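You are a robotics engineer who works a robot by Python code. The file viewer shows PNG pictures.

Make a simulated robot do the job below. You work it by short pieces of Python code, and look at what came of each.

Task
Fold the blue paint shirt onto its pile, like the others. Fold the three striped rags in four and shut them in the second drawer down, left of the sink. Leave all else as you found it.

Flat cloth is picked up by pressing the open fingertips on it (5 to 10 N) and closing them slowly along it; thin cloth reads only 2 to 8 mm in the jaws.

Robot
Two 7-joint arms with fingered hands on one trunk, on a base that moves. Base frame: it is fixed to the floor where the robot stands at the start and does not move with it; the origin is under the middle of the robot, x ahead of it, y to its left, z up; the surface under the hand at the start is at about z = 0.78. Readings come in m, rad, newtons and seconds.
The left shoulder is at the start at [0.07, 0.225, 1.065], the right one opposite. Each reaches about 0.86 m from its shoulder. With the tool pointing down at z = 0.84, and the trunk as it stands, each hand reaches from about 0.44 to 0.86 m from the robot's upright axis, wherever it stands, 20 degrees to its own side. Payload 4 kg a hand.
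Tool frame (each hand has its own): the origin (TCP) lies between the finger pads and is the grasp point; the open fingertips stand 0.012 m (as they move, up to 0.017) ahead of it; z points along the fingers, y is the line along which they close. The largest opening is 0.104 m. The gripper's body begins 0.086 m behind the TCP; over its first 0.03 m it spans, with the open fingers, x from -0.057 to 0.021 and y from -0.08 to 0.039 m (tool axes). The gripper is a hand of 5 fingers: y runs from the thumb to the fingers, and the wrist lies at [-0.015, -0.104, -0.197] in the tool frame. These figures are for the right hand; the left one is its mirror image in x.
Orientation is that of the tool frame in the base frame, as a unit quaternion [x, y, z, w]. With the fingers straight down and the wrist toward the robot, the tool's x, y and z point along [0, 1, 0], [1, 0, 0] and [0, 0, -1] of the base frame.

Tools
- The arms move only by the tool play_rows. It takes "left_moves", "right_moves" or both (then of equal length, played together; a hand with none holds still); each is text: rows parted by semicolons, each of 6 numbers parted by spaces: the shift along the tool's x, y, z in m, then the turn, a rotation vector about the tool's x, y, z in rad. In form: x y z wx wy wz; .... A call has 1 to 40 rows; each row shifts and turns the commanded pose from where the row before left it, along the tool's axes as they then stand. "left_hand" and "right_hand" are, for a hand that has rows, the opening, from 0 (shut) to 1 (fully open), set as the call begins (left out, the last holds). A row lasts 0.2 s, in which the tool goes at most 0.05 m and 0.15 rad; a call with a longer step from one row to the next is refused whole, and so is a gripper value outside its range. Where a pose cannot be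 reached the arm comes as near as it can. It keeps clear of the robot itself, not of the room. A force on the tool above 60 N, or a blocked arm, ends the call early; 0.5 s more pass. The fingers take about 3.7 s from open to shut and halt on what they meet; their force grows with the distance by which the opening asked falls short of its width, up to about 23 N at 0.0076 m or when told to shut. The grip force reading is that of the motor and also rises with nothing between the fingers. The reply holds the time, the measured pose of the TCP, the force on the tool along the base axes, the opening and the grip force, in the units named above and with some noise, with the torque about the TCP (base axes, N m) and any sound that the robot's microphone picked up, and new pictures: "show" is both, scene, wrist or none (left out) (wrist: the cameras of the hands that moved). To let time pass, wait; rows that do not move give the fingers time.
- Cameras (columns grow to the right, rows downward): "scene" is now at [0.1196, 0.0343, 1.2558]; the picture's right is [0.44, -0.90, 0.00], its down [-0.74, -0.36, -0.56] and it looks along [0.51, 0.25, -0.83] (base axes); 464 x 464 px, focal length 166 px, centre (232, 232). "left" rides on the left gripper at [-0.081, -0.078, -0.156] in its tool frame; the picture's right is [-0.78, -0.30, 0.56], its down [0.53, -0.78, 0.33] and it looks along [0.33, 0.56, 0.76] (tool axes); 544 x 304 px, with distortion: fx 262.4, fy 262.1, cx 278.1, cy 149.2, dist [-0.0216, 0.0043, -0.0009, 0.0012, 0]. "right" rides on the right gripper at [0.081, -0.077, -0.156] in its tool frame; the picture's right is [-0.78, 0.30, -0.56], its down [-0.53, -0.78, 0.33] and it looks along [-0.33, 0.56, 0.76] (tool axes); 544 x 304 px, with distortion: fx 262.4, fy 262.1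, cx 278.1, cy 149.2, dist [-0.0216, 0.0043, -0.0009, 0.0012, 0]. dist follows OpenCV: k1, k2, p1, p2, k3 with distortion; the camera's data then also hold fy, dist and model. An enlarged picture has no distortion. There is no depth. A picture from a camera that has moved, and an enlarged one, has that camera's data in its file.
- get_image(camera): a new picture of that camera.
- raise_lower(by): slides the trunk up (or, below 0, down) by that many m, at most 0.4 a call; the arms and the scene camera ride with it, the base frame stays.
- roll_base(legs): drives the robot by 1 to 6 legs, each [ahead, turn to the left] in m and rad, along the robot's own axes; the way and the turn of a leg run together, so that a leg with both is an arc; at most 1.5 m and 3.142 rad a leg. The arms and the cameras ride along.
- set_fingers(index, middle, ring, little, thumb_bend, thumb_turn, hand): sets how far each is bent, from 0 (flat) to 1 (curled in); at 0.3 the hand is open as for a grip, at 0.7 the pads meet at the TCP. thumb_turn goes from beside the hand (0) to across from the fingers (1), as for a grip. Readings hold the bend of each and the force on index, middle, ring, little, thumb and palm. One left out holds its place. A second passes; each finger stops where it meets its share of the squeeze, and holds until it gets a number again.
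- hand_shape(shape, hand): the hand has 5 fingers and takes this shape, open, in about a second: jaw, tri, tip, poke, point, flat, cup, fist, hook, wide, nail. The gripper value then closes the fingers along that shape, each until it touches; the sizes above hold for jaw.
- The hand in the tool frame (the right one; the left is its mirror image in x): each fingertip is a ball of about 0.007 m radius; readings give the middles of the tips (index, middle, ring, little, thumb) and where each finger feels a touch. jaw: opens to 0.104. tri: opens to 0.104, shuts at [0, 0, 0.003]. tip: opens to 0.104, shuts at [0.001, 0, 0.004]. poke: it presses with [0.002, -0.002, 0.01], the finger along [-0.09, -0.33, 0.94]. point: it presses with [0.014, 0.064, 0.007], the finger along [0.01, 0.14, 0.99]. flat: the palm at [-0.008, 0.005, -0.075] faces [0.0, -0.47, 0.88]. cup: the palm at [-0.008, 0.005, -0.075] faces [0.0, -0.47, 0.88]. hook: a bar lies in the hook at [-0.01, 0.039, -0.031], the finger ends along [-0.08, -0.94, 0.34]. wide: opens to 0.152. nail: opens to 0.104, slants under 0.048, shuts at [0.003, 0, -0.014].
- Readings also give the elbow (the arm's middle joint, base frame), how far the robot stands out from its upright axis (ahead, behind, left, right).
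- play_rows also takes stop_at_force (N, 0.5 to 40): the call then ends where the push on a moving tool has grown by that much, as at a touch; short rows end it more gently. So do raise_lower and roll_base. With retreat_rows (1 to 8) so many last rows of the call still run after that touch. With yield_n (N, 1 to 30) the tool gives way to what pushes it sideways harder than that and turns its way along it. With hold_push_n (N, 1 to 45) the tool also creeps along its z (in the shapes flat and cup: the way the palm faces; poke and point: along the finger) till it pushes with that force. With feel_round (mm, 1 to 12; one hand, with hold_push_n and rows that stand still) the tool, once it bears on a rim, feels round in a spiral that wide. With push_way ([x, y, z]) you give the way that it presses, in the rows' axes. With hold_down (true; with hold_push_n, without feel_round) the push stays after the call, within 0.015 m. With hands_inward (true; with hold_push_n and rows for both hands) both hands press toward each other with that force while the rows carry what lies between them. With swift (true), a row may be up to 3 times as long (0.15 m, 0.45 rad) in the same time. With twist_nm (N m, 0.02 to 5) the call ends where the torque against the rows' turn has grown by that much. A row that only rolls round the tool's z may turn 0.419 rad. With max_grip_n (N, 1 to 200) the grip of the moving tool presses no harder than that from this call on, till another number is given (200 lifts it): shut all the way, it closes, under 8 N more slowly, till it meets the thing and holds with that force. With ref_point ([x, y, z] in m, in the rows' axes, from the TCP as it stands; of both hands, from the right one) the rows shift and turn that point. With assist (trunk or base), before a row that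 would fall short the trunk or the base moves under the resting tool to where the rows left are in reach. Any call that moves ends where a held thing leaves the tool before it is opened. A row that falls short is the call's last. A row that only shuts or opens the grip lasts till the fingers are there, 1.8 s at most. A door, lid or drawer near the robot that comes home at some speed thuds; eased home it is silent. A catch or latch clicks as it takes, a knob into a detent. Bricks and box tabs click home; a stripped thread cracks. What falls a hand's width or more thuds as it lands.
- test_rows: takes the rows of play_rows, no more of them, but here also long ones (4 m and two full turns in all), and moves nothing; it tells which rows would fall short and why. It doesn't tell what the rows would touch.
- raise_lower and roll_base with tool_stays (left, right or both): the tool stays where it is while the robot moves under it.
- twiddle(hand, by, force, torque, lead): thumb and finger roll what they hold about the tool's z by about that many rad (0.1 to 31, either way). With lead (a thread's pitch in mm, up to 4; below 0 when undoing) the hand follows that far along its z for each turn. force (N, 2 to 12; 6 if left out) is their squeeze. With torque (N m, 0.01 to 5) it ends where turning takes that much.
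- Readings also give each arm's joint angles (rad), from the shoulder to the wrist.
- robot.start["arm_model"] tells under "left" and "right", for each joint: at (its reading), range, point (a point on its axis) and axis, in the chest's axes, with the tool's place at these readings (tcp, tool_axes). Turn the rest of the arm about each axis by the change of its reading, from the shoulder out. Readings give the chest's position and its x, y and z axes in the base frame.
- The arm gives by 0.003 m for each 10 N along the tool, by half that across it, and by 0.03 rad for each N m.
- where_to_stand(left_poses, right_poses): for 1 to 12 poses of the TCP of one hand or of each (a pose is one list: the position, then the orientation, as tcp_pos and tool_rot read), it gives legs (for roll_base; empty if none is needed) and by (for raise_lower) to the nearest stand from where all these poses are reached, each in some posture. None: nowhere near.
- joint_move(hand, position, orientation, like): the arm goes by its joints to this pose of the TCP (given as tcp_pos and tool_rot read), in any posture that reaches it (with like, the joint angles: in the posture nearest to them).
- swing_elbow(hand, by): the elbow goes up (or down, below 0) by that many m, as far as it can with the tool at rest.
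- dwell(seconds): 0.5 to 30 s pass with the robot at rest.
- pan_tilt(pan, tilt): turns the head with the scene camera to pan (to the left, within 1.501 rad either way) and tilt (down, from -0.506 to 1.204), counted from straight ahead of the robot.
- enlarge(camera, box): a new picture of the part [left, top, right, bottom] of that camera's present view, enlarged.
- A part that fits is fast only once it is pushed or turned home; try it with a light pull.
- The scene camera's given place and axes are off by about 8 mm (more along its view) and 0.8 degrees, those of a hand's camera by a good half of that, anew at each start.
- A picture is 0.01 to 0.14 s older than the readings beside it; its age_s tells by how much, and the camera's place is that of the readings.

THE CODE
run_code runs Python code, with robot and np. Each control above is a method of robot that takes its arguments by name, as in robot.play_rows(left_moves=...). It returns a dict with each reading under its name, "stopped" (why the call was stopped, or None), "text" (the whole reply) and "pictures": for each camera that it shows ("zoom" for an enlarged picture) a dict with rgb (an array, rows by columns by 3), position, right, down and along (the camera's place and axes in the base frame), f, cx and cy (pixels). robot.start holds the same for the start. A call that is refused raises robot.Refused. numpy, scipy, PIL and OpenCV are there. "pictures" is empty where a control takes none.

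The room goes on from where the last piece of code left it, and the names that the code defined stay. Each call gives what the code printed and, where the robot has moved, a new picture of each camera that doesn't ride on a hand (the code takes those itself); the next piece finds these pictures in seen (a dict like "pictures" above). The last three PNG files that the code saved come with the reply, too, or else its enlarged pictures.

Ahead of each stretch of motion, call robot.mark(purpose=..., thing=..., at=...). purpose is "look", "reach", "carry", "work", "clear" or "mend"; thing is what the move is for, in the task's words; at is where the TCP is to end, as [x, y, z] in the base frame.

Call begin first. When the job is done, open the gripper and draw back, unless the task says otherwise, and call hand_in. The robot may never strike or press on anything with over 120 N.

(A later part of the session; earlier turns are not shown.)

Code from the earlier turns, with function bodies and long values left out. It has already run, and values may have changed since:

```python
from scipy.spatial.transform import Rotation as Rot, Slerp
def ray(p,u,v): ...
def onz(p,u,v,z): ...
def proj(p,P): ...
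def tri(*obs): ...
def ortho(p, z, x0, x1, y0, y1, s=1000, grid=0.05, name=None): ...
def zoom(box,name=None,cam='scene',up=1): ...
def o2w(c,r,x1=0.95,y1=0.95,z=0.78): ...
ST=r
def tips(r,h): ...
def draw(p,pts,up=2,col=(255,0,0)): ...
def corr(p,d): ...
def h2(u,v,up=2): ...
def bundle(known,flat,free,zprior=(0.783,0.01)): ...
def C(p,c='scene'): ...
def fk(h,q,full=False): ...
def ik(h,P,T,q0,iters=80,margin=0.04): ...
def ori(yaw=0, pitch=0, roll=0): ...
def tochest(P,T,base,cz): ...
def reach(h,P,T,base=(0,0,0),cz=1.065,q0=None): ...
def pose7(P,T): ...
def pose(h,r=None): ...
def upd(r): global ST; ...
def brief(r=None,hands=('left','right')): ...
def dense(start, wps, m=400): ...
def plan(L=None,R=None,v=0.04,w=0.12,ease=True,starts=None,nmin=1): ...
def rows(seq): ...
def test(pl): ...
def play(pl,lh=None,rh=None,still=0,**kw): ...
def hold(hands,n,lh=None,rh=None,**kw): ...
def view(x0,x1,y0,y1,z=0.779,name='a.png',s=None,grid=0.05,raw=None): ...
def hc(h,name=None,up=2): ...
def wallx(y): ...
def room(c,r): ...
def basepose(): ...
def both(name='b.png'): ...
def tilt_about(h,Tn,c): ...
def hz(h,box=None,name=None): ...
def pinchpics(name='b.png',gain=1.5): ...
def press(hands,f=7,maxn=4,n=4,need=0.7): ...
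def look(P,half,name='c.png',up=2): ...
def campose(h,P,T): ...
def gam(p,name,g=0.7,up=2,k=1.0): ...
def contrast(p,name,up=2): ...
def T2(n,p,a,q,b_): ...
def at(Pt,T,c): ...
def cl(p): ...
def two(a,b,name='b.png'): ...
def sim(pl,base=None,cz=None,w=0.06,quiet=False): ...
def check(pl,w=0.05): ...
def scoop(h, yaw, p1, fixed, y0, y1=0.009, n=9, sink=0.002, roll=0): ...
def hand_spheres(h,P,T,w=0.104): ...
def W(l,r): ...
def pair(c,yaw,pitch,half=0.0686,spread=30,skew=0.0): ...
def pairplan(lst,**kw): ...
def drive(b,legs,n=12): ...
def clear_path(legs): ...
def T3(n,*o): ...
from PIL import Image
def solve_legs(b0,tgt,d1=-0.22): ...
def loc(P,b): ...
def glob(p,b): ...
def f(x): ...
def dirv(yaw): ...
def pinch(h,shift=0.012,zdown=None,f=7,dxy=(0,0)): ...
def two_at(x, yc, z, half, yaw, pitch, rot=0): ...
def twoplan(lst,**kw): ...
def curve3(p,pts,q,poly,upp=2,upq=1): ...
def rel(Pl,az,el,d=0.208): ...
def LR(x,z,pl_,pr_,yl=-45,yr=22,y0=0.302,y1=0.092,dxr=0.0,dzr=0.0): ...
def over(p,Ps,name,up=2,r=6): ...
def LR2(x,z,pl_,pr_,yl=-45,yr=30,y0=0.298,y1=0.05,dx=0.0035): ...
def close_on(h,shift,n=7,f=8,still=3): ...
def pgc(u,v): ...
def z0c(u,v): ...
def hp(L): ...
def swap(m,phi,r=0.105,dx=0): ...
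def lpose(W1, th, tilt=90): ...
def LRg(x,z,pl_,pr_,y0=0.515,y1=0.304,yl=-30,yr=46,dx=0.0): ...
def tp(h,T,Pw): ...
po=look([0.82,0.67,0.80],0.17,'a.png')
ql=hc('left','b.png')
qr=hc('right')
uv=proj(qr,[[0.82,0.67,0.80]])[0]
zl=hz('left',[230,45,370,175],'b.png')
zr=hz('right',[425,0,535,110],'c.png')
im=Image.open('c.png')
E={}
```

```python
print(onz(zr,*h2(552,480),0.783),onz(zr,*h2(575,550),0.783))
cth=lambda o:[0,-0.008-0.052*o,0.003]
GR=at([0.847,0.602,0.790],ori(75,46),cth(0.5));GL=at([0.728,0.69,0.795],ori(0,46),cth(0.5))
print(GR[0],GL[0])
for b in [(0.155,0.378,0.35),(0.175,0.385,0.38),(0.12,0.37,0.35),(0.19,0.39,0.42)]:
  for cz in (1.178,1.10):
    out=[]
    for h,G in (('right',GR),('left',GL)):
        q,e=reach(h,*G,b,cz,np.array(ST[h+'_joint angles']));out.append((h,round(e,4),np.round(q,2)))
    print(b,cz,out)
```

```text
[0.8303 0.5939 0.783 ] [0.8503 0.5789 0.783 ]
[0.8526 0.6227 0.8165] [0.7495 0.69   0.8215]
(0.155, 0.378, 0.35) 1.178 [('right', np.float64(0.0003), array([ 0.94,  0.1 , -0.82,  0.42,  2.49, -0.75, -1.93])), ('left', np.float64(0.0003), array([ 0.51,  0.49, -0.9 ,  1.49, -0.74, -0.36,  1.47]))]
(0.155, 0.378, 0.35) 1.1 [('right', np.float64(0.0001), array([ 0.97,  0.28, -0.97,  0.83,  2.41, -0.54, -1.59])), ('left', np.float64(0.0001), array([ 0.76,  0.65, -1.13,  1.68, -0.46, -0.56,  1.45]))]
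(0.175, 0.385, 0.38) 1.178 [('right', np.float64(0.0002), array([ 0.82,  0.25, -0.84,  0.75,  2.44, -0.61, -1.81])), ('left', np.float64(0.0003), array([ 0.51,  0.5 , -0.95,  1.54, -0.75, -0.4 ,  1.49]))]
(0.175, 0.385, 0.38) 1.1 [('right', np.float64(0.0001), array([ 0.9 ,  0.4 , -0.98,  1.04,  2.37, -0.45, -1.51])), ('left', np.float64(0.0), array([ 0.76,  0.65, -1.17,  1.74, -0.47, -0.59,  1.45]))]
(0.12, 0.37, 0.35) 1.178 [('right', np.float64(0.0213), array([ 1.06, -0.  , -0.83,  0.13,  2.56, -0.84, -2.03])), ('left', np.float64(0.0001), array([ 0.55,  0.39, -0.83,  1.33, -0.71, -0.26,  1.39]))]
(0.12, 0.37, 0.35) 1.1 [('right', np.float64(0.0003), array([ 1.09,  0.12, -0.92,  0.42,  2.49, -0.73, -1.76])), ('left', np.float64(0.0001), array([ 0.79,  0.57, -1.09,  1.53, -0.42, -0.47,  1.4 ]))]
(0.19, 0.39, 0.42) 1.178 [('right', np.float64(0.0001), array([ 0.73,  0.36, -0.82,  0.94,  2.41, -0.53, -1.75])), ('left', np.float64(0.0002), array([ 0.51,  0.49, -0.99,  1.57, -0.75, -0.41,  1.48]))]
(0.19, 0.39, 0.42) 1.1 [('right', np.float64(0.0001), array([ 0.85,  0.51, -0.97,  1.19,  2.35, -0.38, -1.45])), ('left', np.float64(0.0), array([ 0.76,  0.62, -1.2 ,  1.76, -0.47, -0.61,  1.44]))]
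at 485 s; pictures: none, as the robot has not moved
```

```python
B0=np.array(basepose());B1=drive(B0,[[0.19,0.29]])[-1];print(B1)
def trial(B,lst,cz=1.178,q0=None):
    for h,i in (('left',0),('right',1)):
        q=np.array(q0[h] if q0 else ST[h+'_joint angles']);o=[]
        for x in lst:
            if x[i] is None: continue
            q,e=reach(h,*x[i],B,cz,q);o.append((round(float(e),3),round(float(q[3]),2),loc((x[i][0]+x[i][1]@np.array([0.015 if h=='left' else -0.015,-0.104,-0.197])),np.array(B)).round(2).tolist()))
        print(h,o)
for back,tn in ((0.12,0.0),(0.14,0.0),(0.14,-0.1)):
    B2=drive(B1,[[-back,tn]])[-1];print('B2',B2)
    kw=dict(y0=0.72,y1=0.49,yl=-20,yr=46)
    trial(B2,[LRg(0.69,1.10,50,50,**kw),LRg(0.57,0.98,35,35,**kw),LRg(0.45,0.88,16,16,**kw),LRg(0.54,0.897,9,9,**kw),LRg(0.635,0.815,-6,-6,**kw)])
    trial(B2,[((np.array([0.595,0.485,0.795]),ori(-90,-3)),(np.array([0.595,0.725,0.795]),ori(90,-3))),((np.array([0.595,0.69,0.82]),ori(-90,12)),(np.array([0.595,0.53,0.82]),ori(90,12))),((np.array([0.595,0.65,0.82]),ori(-90,-16)),(np.array([0.595,0.55,0.82]),ori(90,-16)))])
```

```text
[0.1727 0.3871 0.3837]
B2 [0.0614 0.3421 0.3837]
left [(0.0, 1.36, [0.59, 0.29]), (0.0, 1.75, [0.49, 0.32]), (0.0, 1.98, [0.41, 0.33]), (0.0, 1.68, [0.51, 0.29]), (0.0, 0.95, [0.64, 0.22])]
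right [(0.0, 2.06, [0.43, -0.16]), (0.0, 2.27, [0.33, -0.1]), (0.0, 2.29, [0.26, -0.04]), (0.0, 2.11, [0.36, -0.07]), (0.0, 1.58, [0.5, -0.08])]
left [(0.0, 0.88, [0.6, 0.01]), (0.008, 0.13, [0.69, 0.25]), (0.035, 0.07, [0.64, 0.12])]
right [(0.003, 0.21, [0.62, 0.06]), (0.0, 1.5, [0.53, -0.16]), (0.0, 1.23, [0.57, -0.06])]
B2 [0.0429 0.3347 0.3837]
left [(0.0, 1.25, [0.61, 0.29]), (0.0, 1.66, [0.51, 0.32]), (0.0, 1.91, [0.43, 0.33]), (0.0, 1.6, [0.53, 0.29]), (0.0, 0.79, [0.66, 0.22])]
right [(0.0, 1.98, [0.45, -0.16]), (0.0, 2.21, [0.35, -0.1]), (0.0, 2.25, [0.28, -0.04]), (0.0, 2.05, [0.38, -0.07]), (0.0, 1.5, [0.52, -0.08])]
left [(0.0, 0.72, [0.62, 0.01]), (0.023, 0.12, [0.71, 0.25]), (0.02, 0.07, [0.66, 0.12])]
right [(0.017, 0.18, [0.64, 0.06]), (0.0, 1.4, [0.55, -0.16]), (0.0, 1.12, [0.59, -0.06])]
B2 [0.0404 0.3412 0.2837]
left [(0.0, 1.38, [0.58, 0.34]), (0.0, 1.76, [0.48, 0.36]), (0.0, 1.99, [0.4, 0.37]), (0.0, 1.69, [0.5, 0.33]), (0.0, 0.97, [0.63, 0.27])]
right [(0.0, 1.89, [0.46, -0.12]), (0.0, 2.14, [0.36, -0.07]), (0.0, 2.19, [0.28, -0.02]), (0.0, 1.98, [0.39, -0.03]), (0.0, 1.4, [0.52, -0.04])]
left [(0.0, 0.9, [0.61, 0.07]), (0.006, 0.13, [0.68, 0.31]), (0.037, 0.07, [0.65, 0.18])]
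right [(0.036, 0.34, [0.63, 0.12]), (0.0, 1.29, [0.56, -0.12]), (0.0, 0.97, [0.59, -0.0])]
at 485 s; pictures: none, as the robot has not moved
```

```python
def mapb(G,Bfrom,Bto):
    P,T=G;p=glob(loc(P,np.array(Bfrom)),np.array(Bto));return (np.array([p[0],p[1],P[2]]),Rot.from_euler('z',Bto[2]-Bfrom[2]).as_matrix()@T)
preR=at([0.826,0.525,0.835],ori(75,46),cth(0.5));preL=at([0.655,0.672,0.825],ori(5,46),cth(0.5))
r0=mapb(preR,B1,B0);print(r0[0],preL[0])
pl=plan(L=[preL],R=[r0],v=0.035,w=0.12)
if check(pl,w=W(0.052,0.052)):
    robot.mark(purpose='reach',thing='orange striped rag',at=[float(x) for x in preL[0]])
    play(pl,lh=0.5,rh=0.5);brief()
    for b in drive(np.array(basepose()),[[0.19,0.29]],4):
        G=mapb(pose('right'),basepose(),b)
        print(np.round(b,3),G[0],{k:round(min(room(c,r)[k] for c,r in hand_spheres('right',*G,0.052)),3) for k in ('wall','shelf','table')},round(min(np.linalg.norm(c1-c2)-r1-r2 for c1,r1 in hand_spheres('right',*G,0.052) for c2,r2 in hand_spheres('left',*pose('left'),0.052)),3))
```

```text
[0.6654 0.3059 0.8615] [0.6764 0.6739 0.8515]
left err 0.0003 at 10/12 {'wall': (0.255, 12, 0), 'shelf': (0.254, 12, 6), 'tips': (0.035, 12, 3), 'table': (0.057, 12, 8)} q end [ 0.68  0.73 -1.03  1.43 -0.69 -0.57  1.76]
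right err 0.0003 at 6/12 {'wall': (0.271, 12, 2), 'shelf': (0.166, 9, 7), 'tips': (0.045, 12, 3), 'table': (0.067, 12, 8)} q end [ 0.76  0.6  -0.95  1.21  2.54 -0.47 -1.67]
hands apart 0.259 at row 12 (12,0)
12 rows: ['every row is in reach']
t 487.5 stopped: None | base [-0.0105, 0.3415, 0.09] chest [-0.0115, 0.3422, 1.1796]
  left [0.6763 0.6738 0.8508] z [ 0.71  0.06 -0.7 ] y [0.7  0.06 0.72] F [-2.1, -0.6, 0.9] w 0.0511 g 0.0 ff [0.0, 0.0, 0.0, 0.0, 0.1, 0.1] q [ 0.7   0.74 -1.05  1.43 -0.68 -0.57  1.76] elb [0.188, 0.797, 0.99]
  right [0.6663 0.3056 0.8611] z [ 0.38  0.61 -0.7 ] y [0.36 0.59 0.72] F [1.3, -0.7, -0.8] w 0.0518 g 0.0 ff [0.1, 0.1, 0.2, 0.0, 0.0, 0.1] q [ 0.72  0.57 -0.87  1.2   2.41 -0.5  -1.6 ] elb [0.292, -0.022, 0.973]
  >> ["left joints allow a turn about the tool's z of: [5.411, -4.712]", "right joints allow a turn about the tool's z of: [1.047, -2.094]", 'stops so far: 1']
[-0.012  0.342  0.094] [0.6663 0.3056 0.8611] {'wall': np.float64(0.271), 'shelf': np.float64(0.168), 'table': np.float64(0.045)} 0.26
[0.036 0.348 0.166] [0.7143 0.3609 0.8611] {'wall': np.float64(0.218), 'shelf': np.float64(0.143), 'table': np.float64(0.045)} 0.248
[0.082 0.358 0.239] [0.7581 0.4196 0.8611] {'wall': np.float64(0.17), 'shelf': np.float64(0.135), 'table': np.float64(0.045)} 0.216
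[0.128 0.371 0.311] [0.7976 0.4813 0.8611] {'wall': np.float64(0.127), 'shelf': np.float64(0.134), 'table': np.float64(0.045)} 0.174
[0.173 0.387 0.384] [0.8325 0.5457 0.8611] {'wall': np.float64(0.088), 'shelf': np.float64(0.131), 'table': np.float64(0.045)} 0.148
at 488 s; pictures: scene
```

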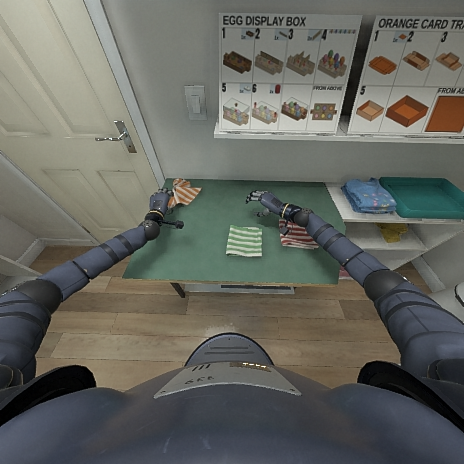

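```python
robot.mark(purpose='reach',thing='orange striped rag',at=[0.8325,0.546,0.861])
r=upd(robot.roll_base(legs=[[0.19,0.29]],tool_stays='left'));brief()
po=look([0.79,0.65,0.80],0.16,'a.png');ql,qr=both('b.png')
print(tips(ST,'left')[[0,4]],tips(ST,'right')[[0,4]])
```

```text
t 492.2 stopped: None | base [0.1722, 0.386, 0.386] chest [0.1717, 0.3867, 1.1803]
  left [0.6755 0.673  0.8507] z [ 0.71  0.06 -0.7 ] y [0.69 0.06 0.72] F [-0.7, -1.8, -0.9] w 0.0511 g 0.0 ff [0.1, 0.0, 0.0, 0.1, 0.0, 0.0] q [ 0.55  0.68 -1.18  1.88 -0.73 -0.78  1.56] elb [0.215, 0.855, 0.955]
  right [0.8312 0.5441 0.8613] z [ 0.19  0.69 -0.7 ] y [0.18 0.67 0.72] F [2.6, 0.0, -2.8] w 0.0518 g 0.0 ff [0.1, 0.1, 0.0, 0.1, 0.0, 0.1] q [ 0.71  0.57 -0.86  1.21  2.4  -0.51 -1.58] elb [0.565, 0.124, 0.972]
  >> ['stops so far: 1']
[[0.7018 0.6686 0.8719]
 [0.6536 0.6709 0.8236]] [[0.832  0.5708 0.8823]
 [0.8251 0.5232 0.8346]]
at 492 s; pictures: scene, a.png, b.png
```

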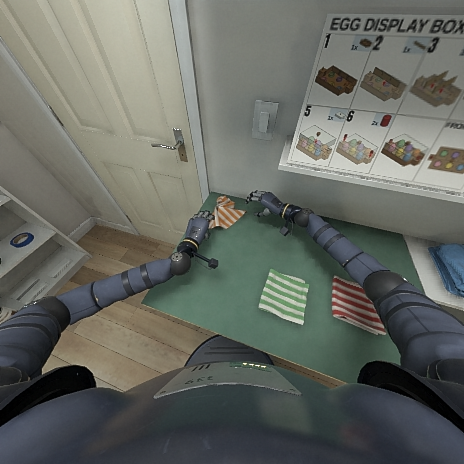

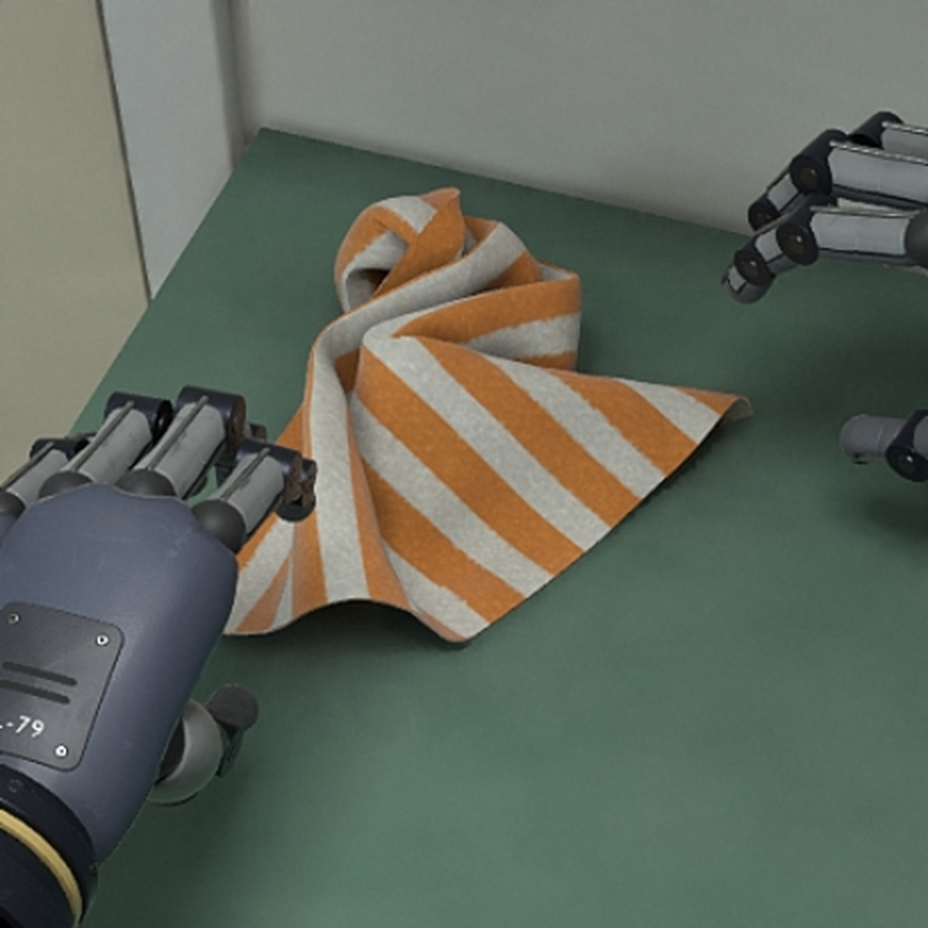

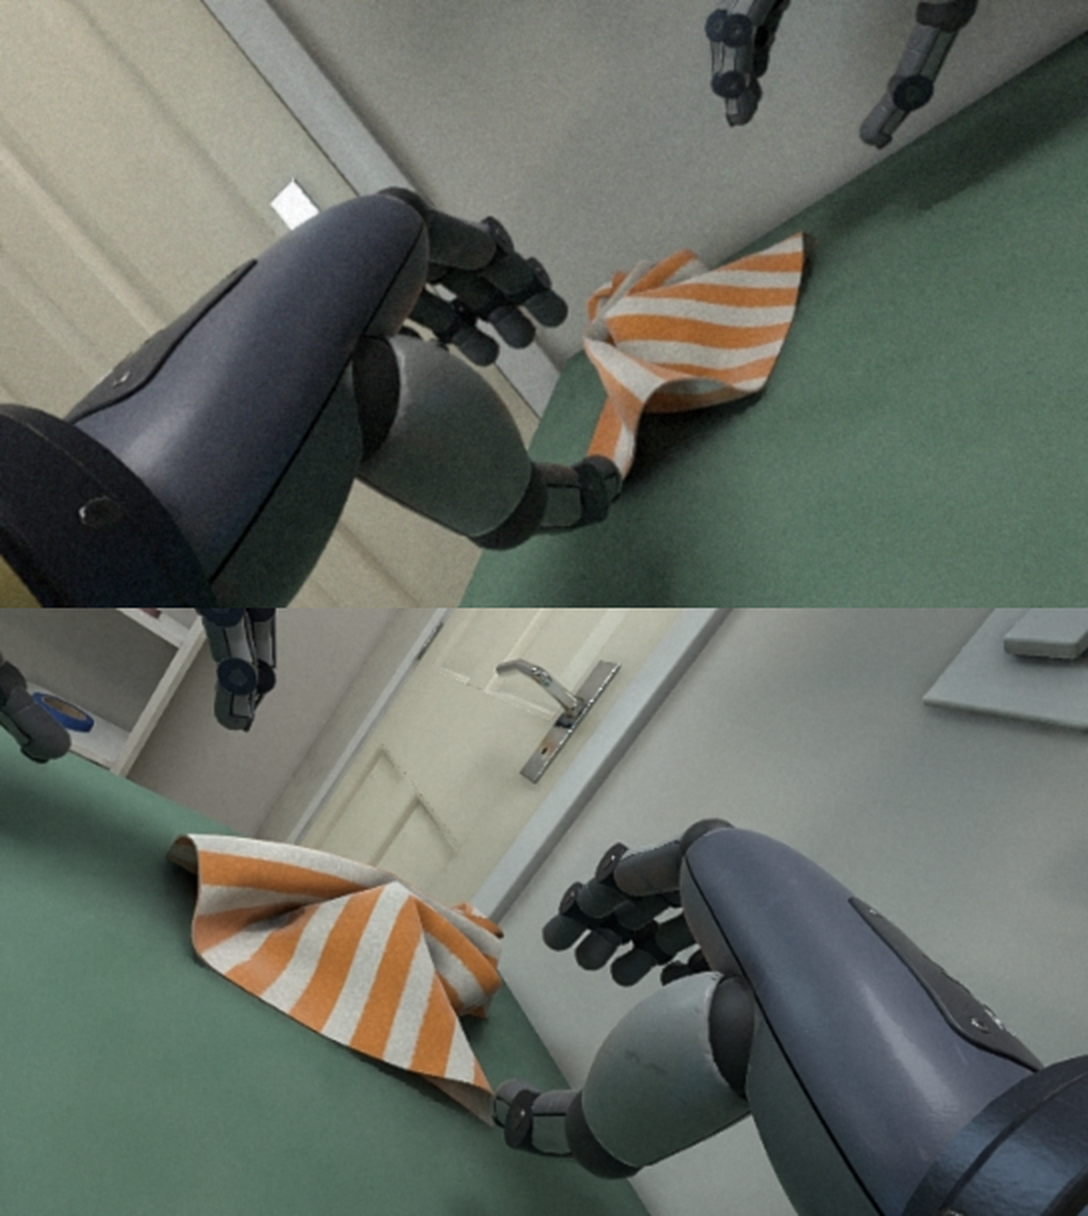

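```python
T2('s17',po,(666,477),qr,(412,463));T2('s18',po,(697,446),qr,(444,469));T2('s19',po,(722,416),qr,(474,477));T2('corner',po,(754,413),qr,(494,517))
T2('s5',po,(328,602),ql,(643,403));T2('s6',po,(369,599),ql,(663,383));T2('s3',po,(275,628),ql,(635,447))
zr=hz('right',[180,205,290,275],'c.png');im=Image.open('c.png');im.resize((im.width*2,im.height*2),Image.LANCZOS).save('c.png')
pz=look([0.85,0.58,0.79],0.05,'a.png')
```

```text
s17 [0.8263 0.5896 0.789 ] 0.001
s18 [0.8374 0.5825 0.7961] 0.0005
s19 [0.8503 0.578  0.8001] 0.0001
corner [0.8678 0.5706 0.7881] 0.0004
s5 [0.7069 0.6647 0.8186] 0.0006
s6 [0.7118 0.6535 0.82  ] 0.0016
s3 [0.7006 0.679  0.806 ] 0.0017
at 492 s; pictures: c.png, a.png
```

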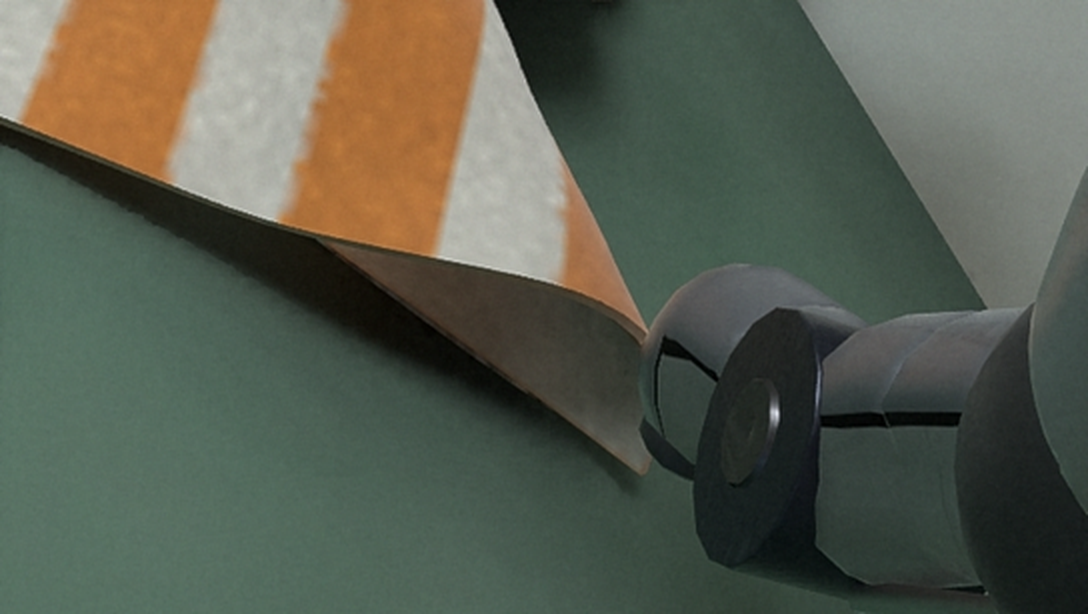

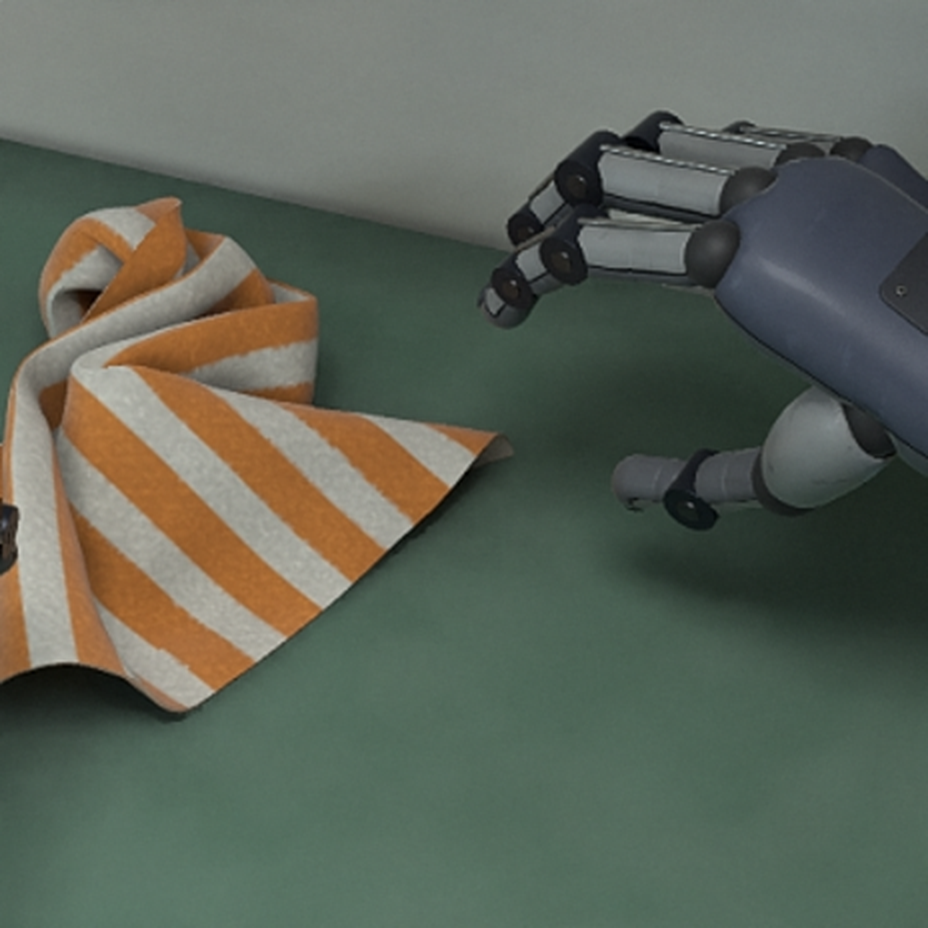

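```python
def tcx(h):
    P,T=pose(h);return T.T@(tips(ST,h)[4]-P)
cR=tcx('right');cL=tcx('left');TR=ori(80,46);TL=ori(8,46)
R=[at([0.848,0.550,0.801],TR,cR),at([0.851,0.568,0.7920],TR,cR),at([0.849,0.583,0.7915],TR,cR),at([0.845,0.597,0.7925],TR,cR)]
L=[at([0.685,0.668,0.800],TL,cL),at([0.703,0.670,0.795],TL,cL),at([0.717,0.674,0.795],TL,cL),at([0.728,0.679,0.796],TL,cL)]
p1=plan(L=L[:2],R=R[:2],v=0.015);p2=plan(L=L[2:],R=R[2:],v=0.008,starts={'left':L[1],'right':R[1]})
pl={h:p1[h]+p2[h][1:] for h in p1}
if check(pl,w=W(0.052,0.052)):
    robot.mark(purpose='reach',thing='orange striped rag',at=[float(x) for x in R[-1][0]])
    play(pl,still=1);brief()
    po=look([0.79,0.65,0.80],0.15,'a.png');ql,qr=both('b.png')
    print(tips(ST,'left')[[0,4]],tips(ST,'right')[[0,4]])
```

```text
left err 0.0002 at 1/12 {'wall': (0.181, 12, 0), 'shelf': (0.252, 8, 6), 'tips': (0.006, 10, 3), 'table': (0.027, 6, 8)} q end [ 0.62  0.49 -1.16  1.55 -0.78 -0.69  1.64]
right err 0.0003 at 2/12 {'wall': (0.062, 6, 5), 'shelf': (0.123, 0, 15), 'tips': (0.002, 9, 3), 'table': (0.024, 10, 8)} q end [ 0.86  0.23 -0.81  0.63  2.42 -0.77 -1.84]
hands apart 0.064 at row 12 (0,0)
12 rows: ['every row is in reach']
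t 495.1 stopped: None | base [0.1722, 0.386, 0.386] chest [0.1716, 0.3866, 1.18]
  left [0.7494 0.6822 0.823 ] z [ 0.71  0.1  -0.7 ] y [0.69 0.09 0.72] F [-1.0, -1.2, 1.1] w 0.0511 g 0.1 ff [0.1, 0.0, 0.0, 0.0, 0.0, 0.0] q [ 0.62  0.49 -1.16  1.55 -0.77 -0.69  1.62] elb [0.268, 0.818, 0.941]
  right [0.8494 0.6176 0.8193] z [ 0.12  0.71 -0.69] y [0.12 0.68 0.72] F [2.6, -1.8, -0.5] w 0.0518 g 0.0 ff [0.0, 0.0, 0.0, 0.0, 0.0, 0.1] q [ 0.86  0.22 -0.78  0.63  2.39 -0.78 -1.83] elb [0.579, 0.244, 0.978]
  >> ["left joints allow a turn about the tool's z of: [5.411, -1.745]", "right joints allow a turn about the tool's z of: [1.047, -0.175]", 'stops so far: 1']
[[0.7759 0.6791 0.8442]
 [0.7275 0.679  0.7959]] [[0.8477 0.6442 0.8404]
 [0.8452 0.5963 0.7926]]
at 495 s; pictures: scene, a.png, b.png
```

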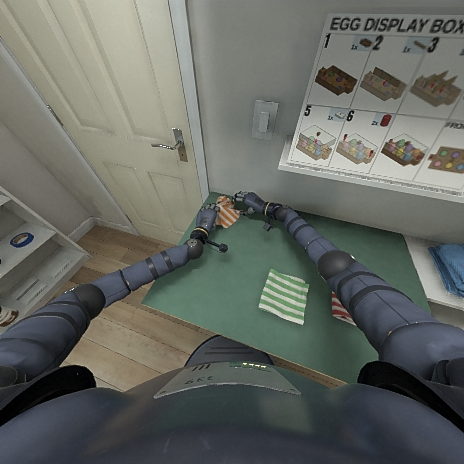

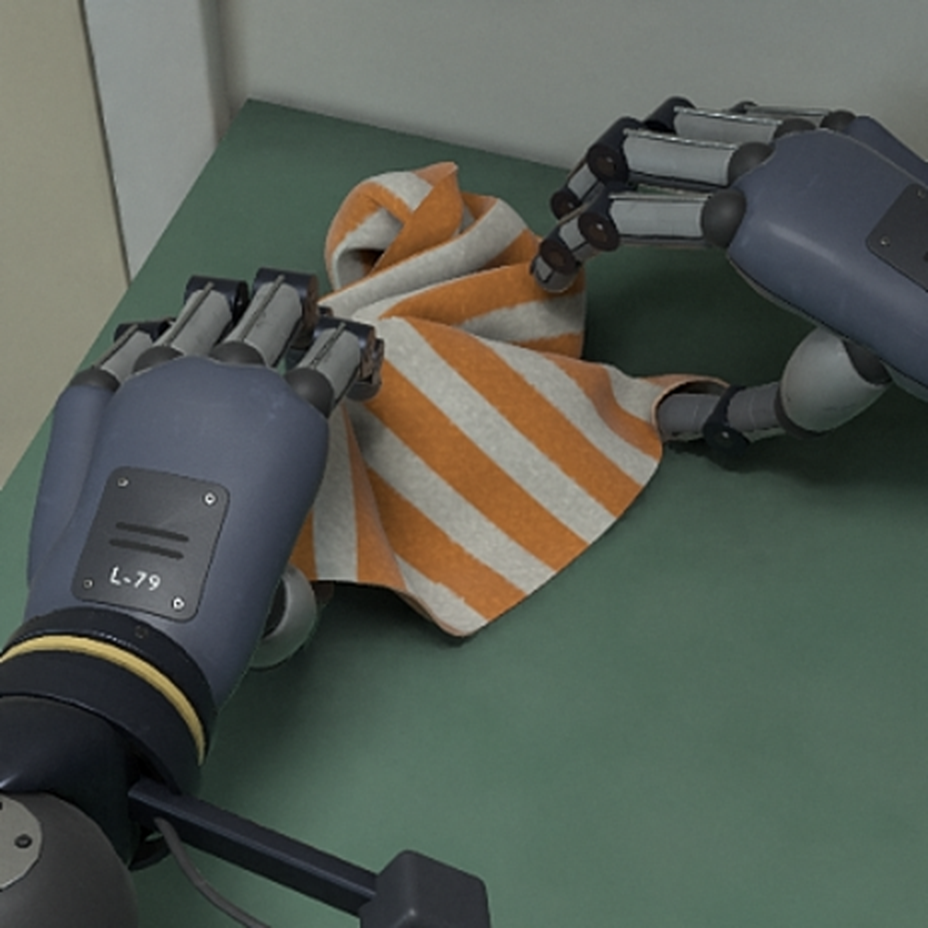

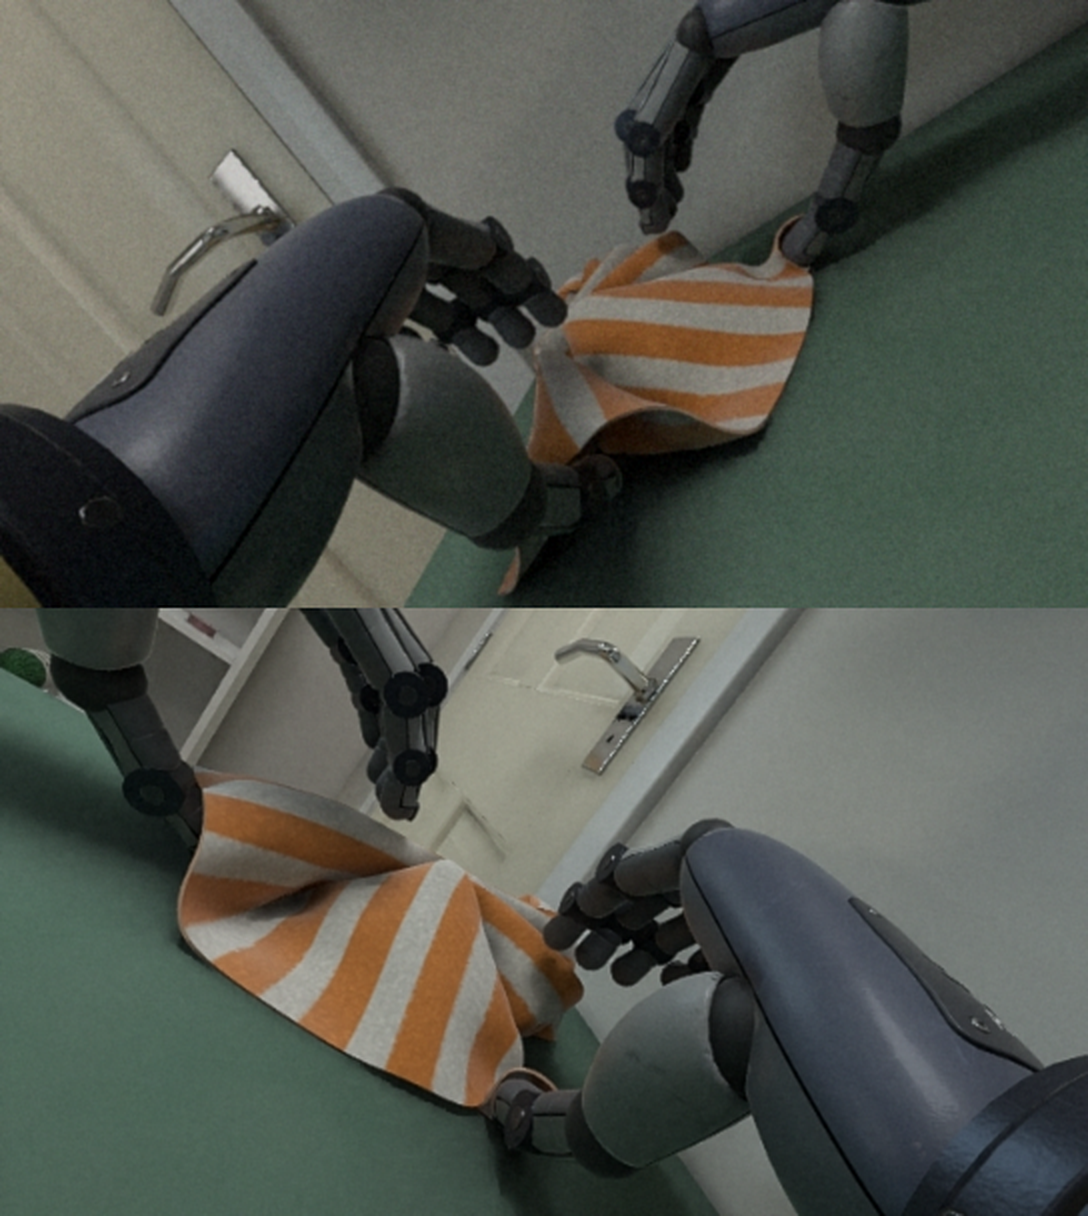

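```python
zr=hz('right',[205,205,305,285]);zl=hz('left',[355,85,455,155])
Image.fromarray(np.vstack([zr['rgb'],zl['rgb']])).resize((1088,1228),Image.LANCZOS).save('b.png')
pz=look([0.85,0.595,0.795],0.04,'a.png')
```

```text
at 495 s; pictures: b.png, a.png
```

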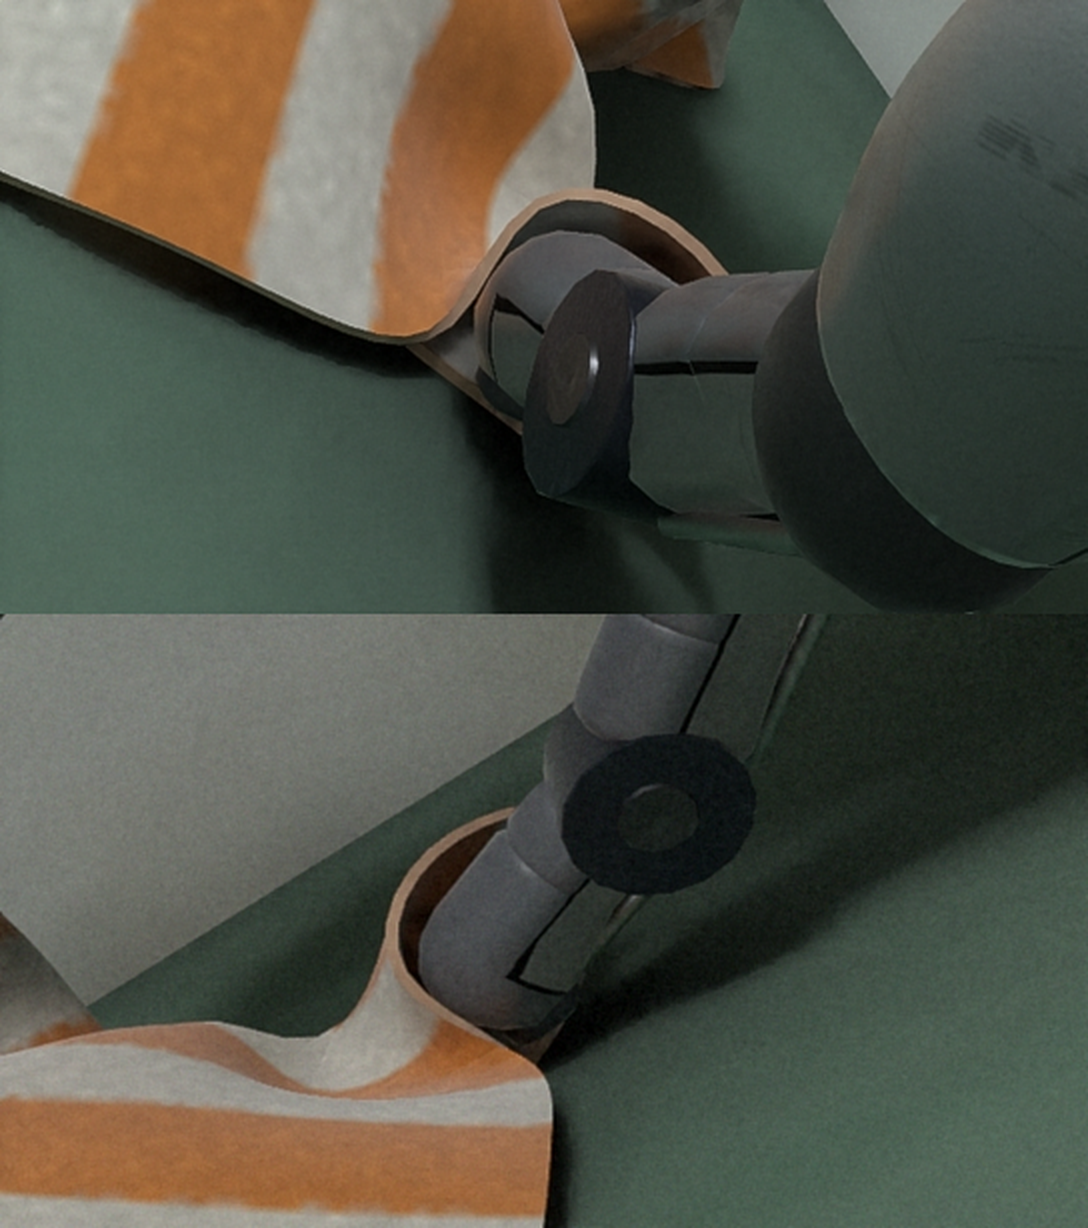

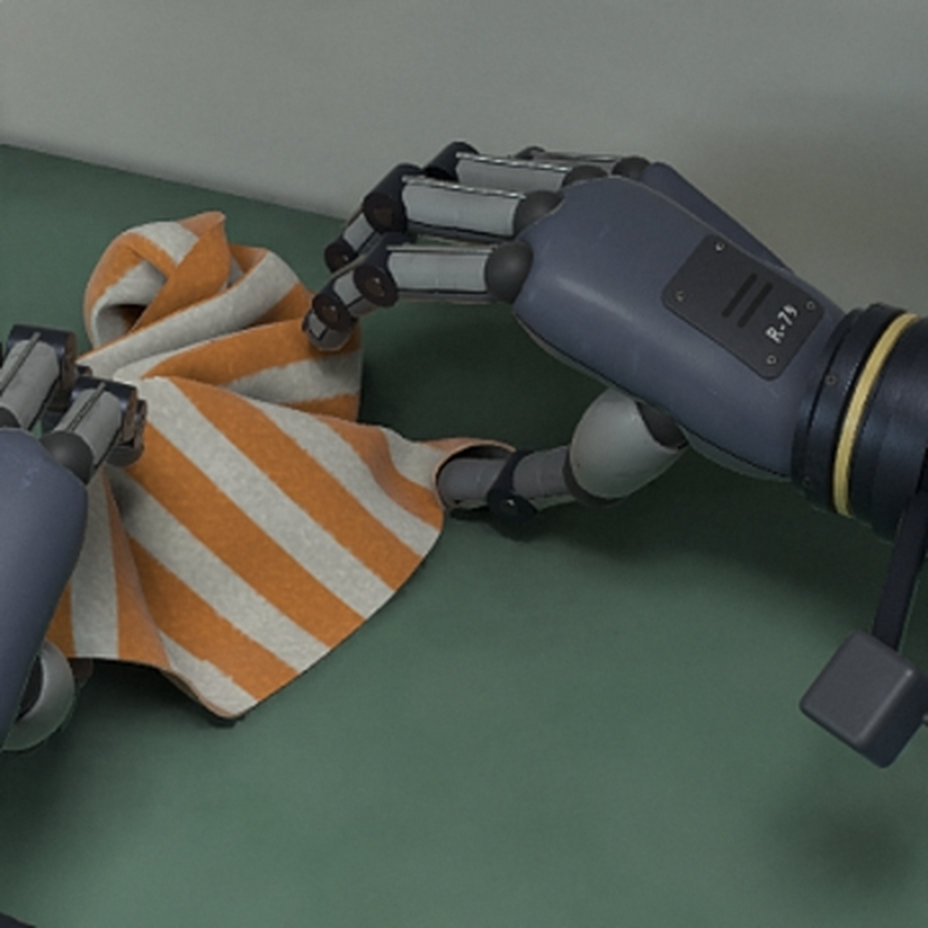

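```python
P,T=pose('left');th=tips(ST,'left')[4];s=[(P,T)];n=10
for k in range(1,n+1):
    a=k/n;u=min(1,a*2.2);yo=-0.034+0.025*min(1,k/9)
    s.append((th+np.array([0.002,0.006,0.022])*(3*u*u-2*u**3)-T@np.array([0,yo,0.0035]),T))
pl={'left':s}
if check(pl,w=W(0.02,0.052)):
    robot.mark(purpose='reach',thing='orange striped rag',at=[float(x) for x in s[-1][0]])
    play(pl,lh=0,still=1);brief(hands=('left',))
    po=look([0.79,0.65,0.80],0.15,'a.png');ql,qr=both('b.png')
```

```text
left err 0.0003 at 2/10 {'wall': (0.192, 0, 0), 'shelf': (0.248, 4, 6), 'tips': (0.018, 0, 3), 'table': (0.029, 0, 8)} q end [ 0.6   0.53 -1.16  1.62 -0.76 -0.71  1.61]
hands apart 0.074 at row 0 (0,0)
10 rows: ['every row is in reach']
t 497.8 stopped: None | base [0.1722, 0.386, 0.386] chest [0.1716, 0.3867, 1.18]
  left [0.7334 0.6855 0.827 ] z [ 0.71  0.1  -0.7 ] y [0.69 0.09 0.72] F [1.5, -0.5, -0.2] w 0.0 g 22.7 ff [0.0, 0.1, 0.0, 0.1, 0.0, 0.0] q [ 0.59  0.53 -1.15  1.62 -0.76 -0.7   1.6 ] elb [0.255, 0.826, 0.941]
  >> ["left joints allow a turn about the tool's z of: [5.411, -1.745]", 'stops so far: 1']
at 498 s; pictures: scene, a.png, b.png
```

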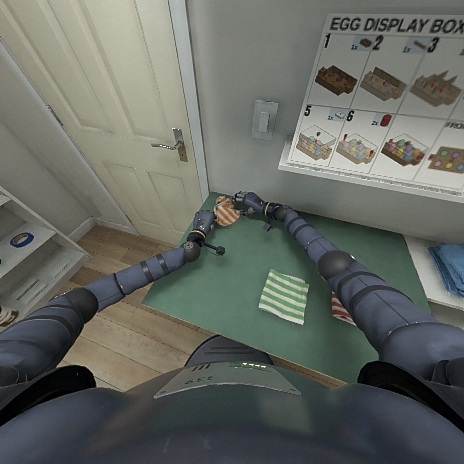

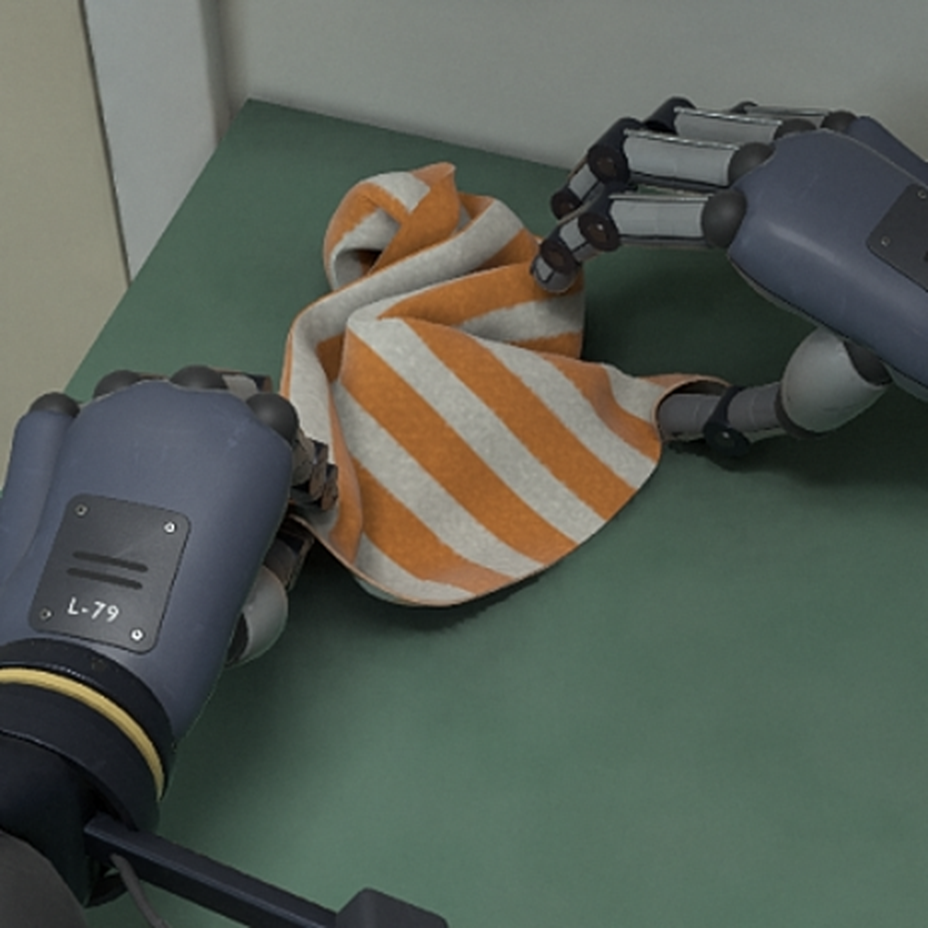

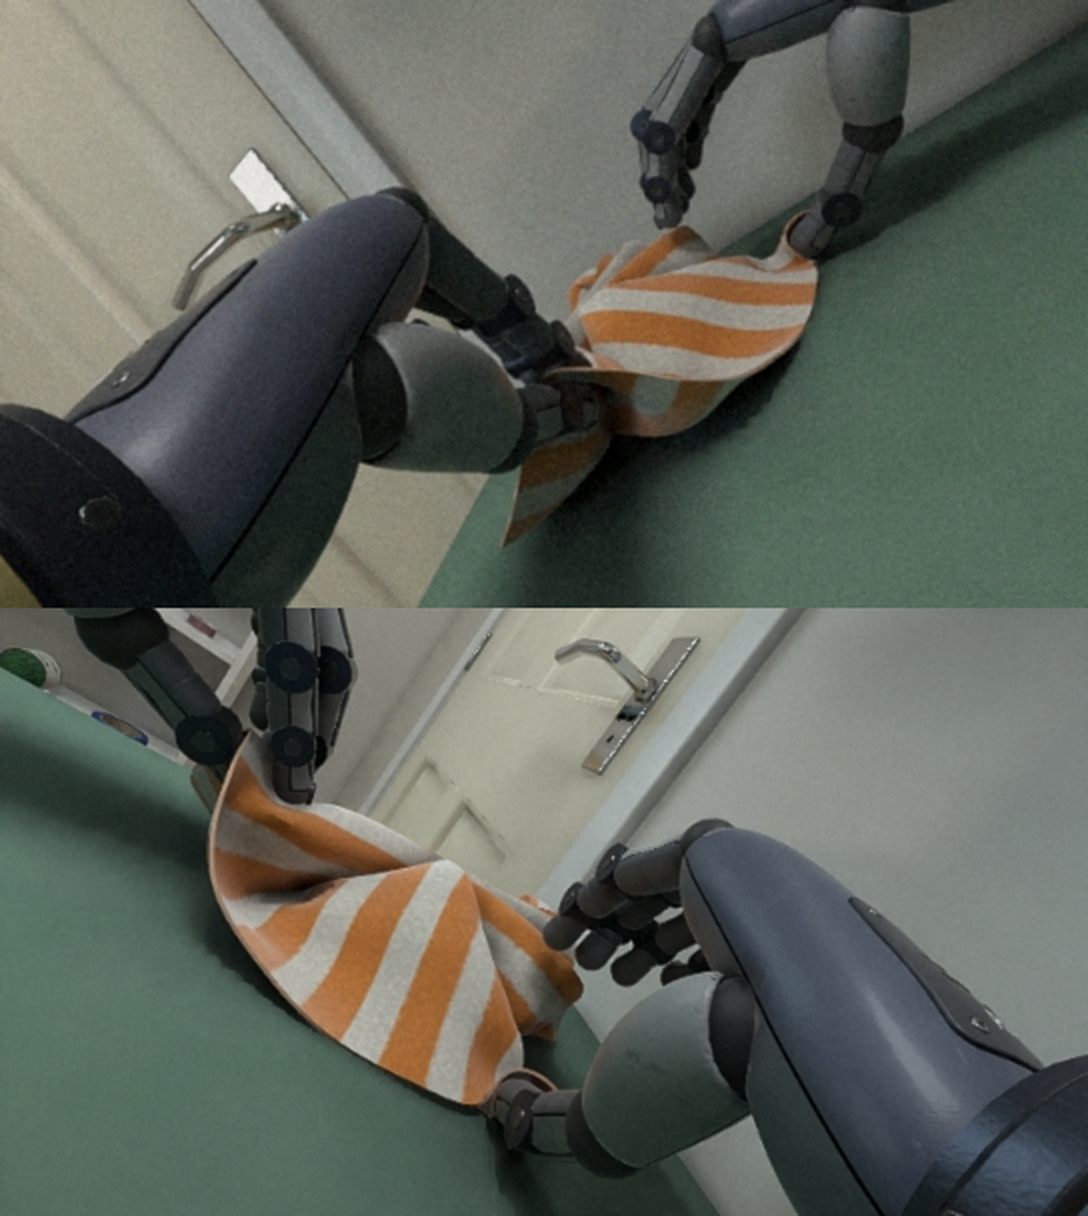

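```python
pl=plan(L=[(np.array([0.738,0.672,0.925]),ori(5,46))],v=0.02)
if check(pl,w=W(0.01,0.052)):
    robot.mark(purpose='work',thing='orange striped rag',at=[0.738,0.672,0.925])
    play(pl,still=1);brief(hands=('left',))
    po=look([0.80,0.64,0.84],0.15,'a.png');ql,qr=both('b.png')
```

```text
left err 0.0003 at 7/7 {'wall': (0.208, 7, 0), 'shelf': (0.189, 7, 6), 'tips': (0.026, 0, 3), 'table': (0.033, 0, 8)} q end [ 0.77  0.6  -1.17  1.84 -0.42 -0.8   1.38]
hands apart 0.088 at row 4 (0,4)
7 rows: ['every row is in reach']
t 500.3 stopped: None | base [0.1722, 0.386, 0.386] chest [0.1716, 0.3866, 1.1803]
  left [0.7375 0.6723 0.9245] z [ 0.72  0.07 -0.69] y [0.69 0.07 0.72] F [-0.2, -0.4, -0.9] w 0.0 g 22.3 ff [0.1, 0.0, 0.0, 0.0, 0.0, 0.0] q [ 0.77  0.6  -1.18  1.84 -0.44 -0.82  1.39] elb [0.276, 0.856, 0.983]
  >> ["left joints allow a turn about the tool's z of: [5.585, -1.92]", 'stops so far: 1']
at 501 s; pictures: scene, a.png, b.png
```

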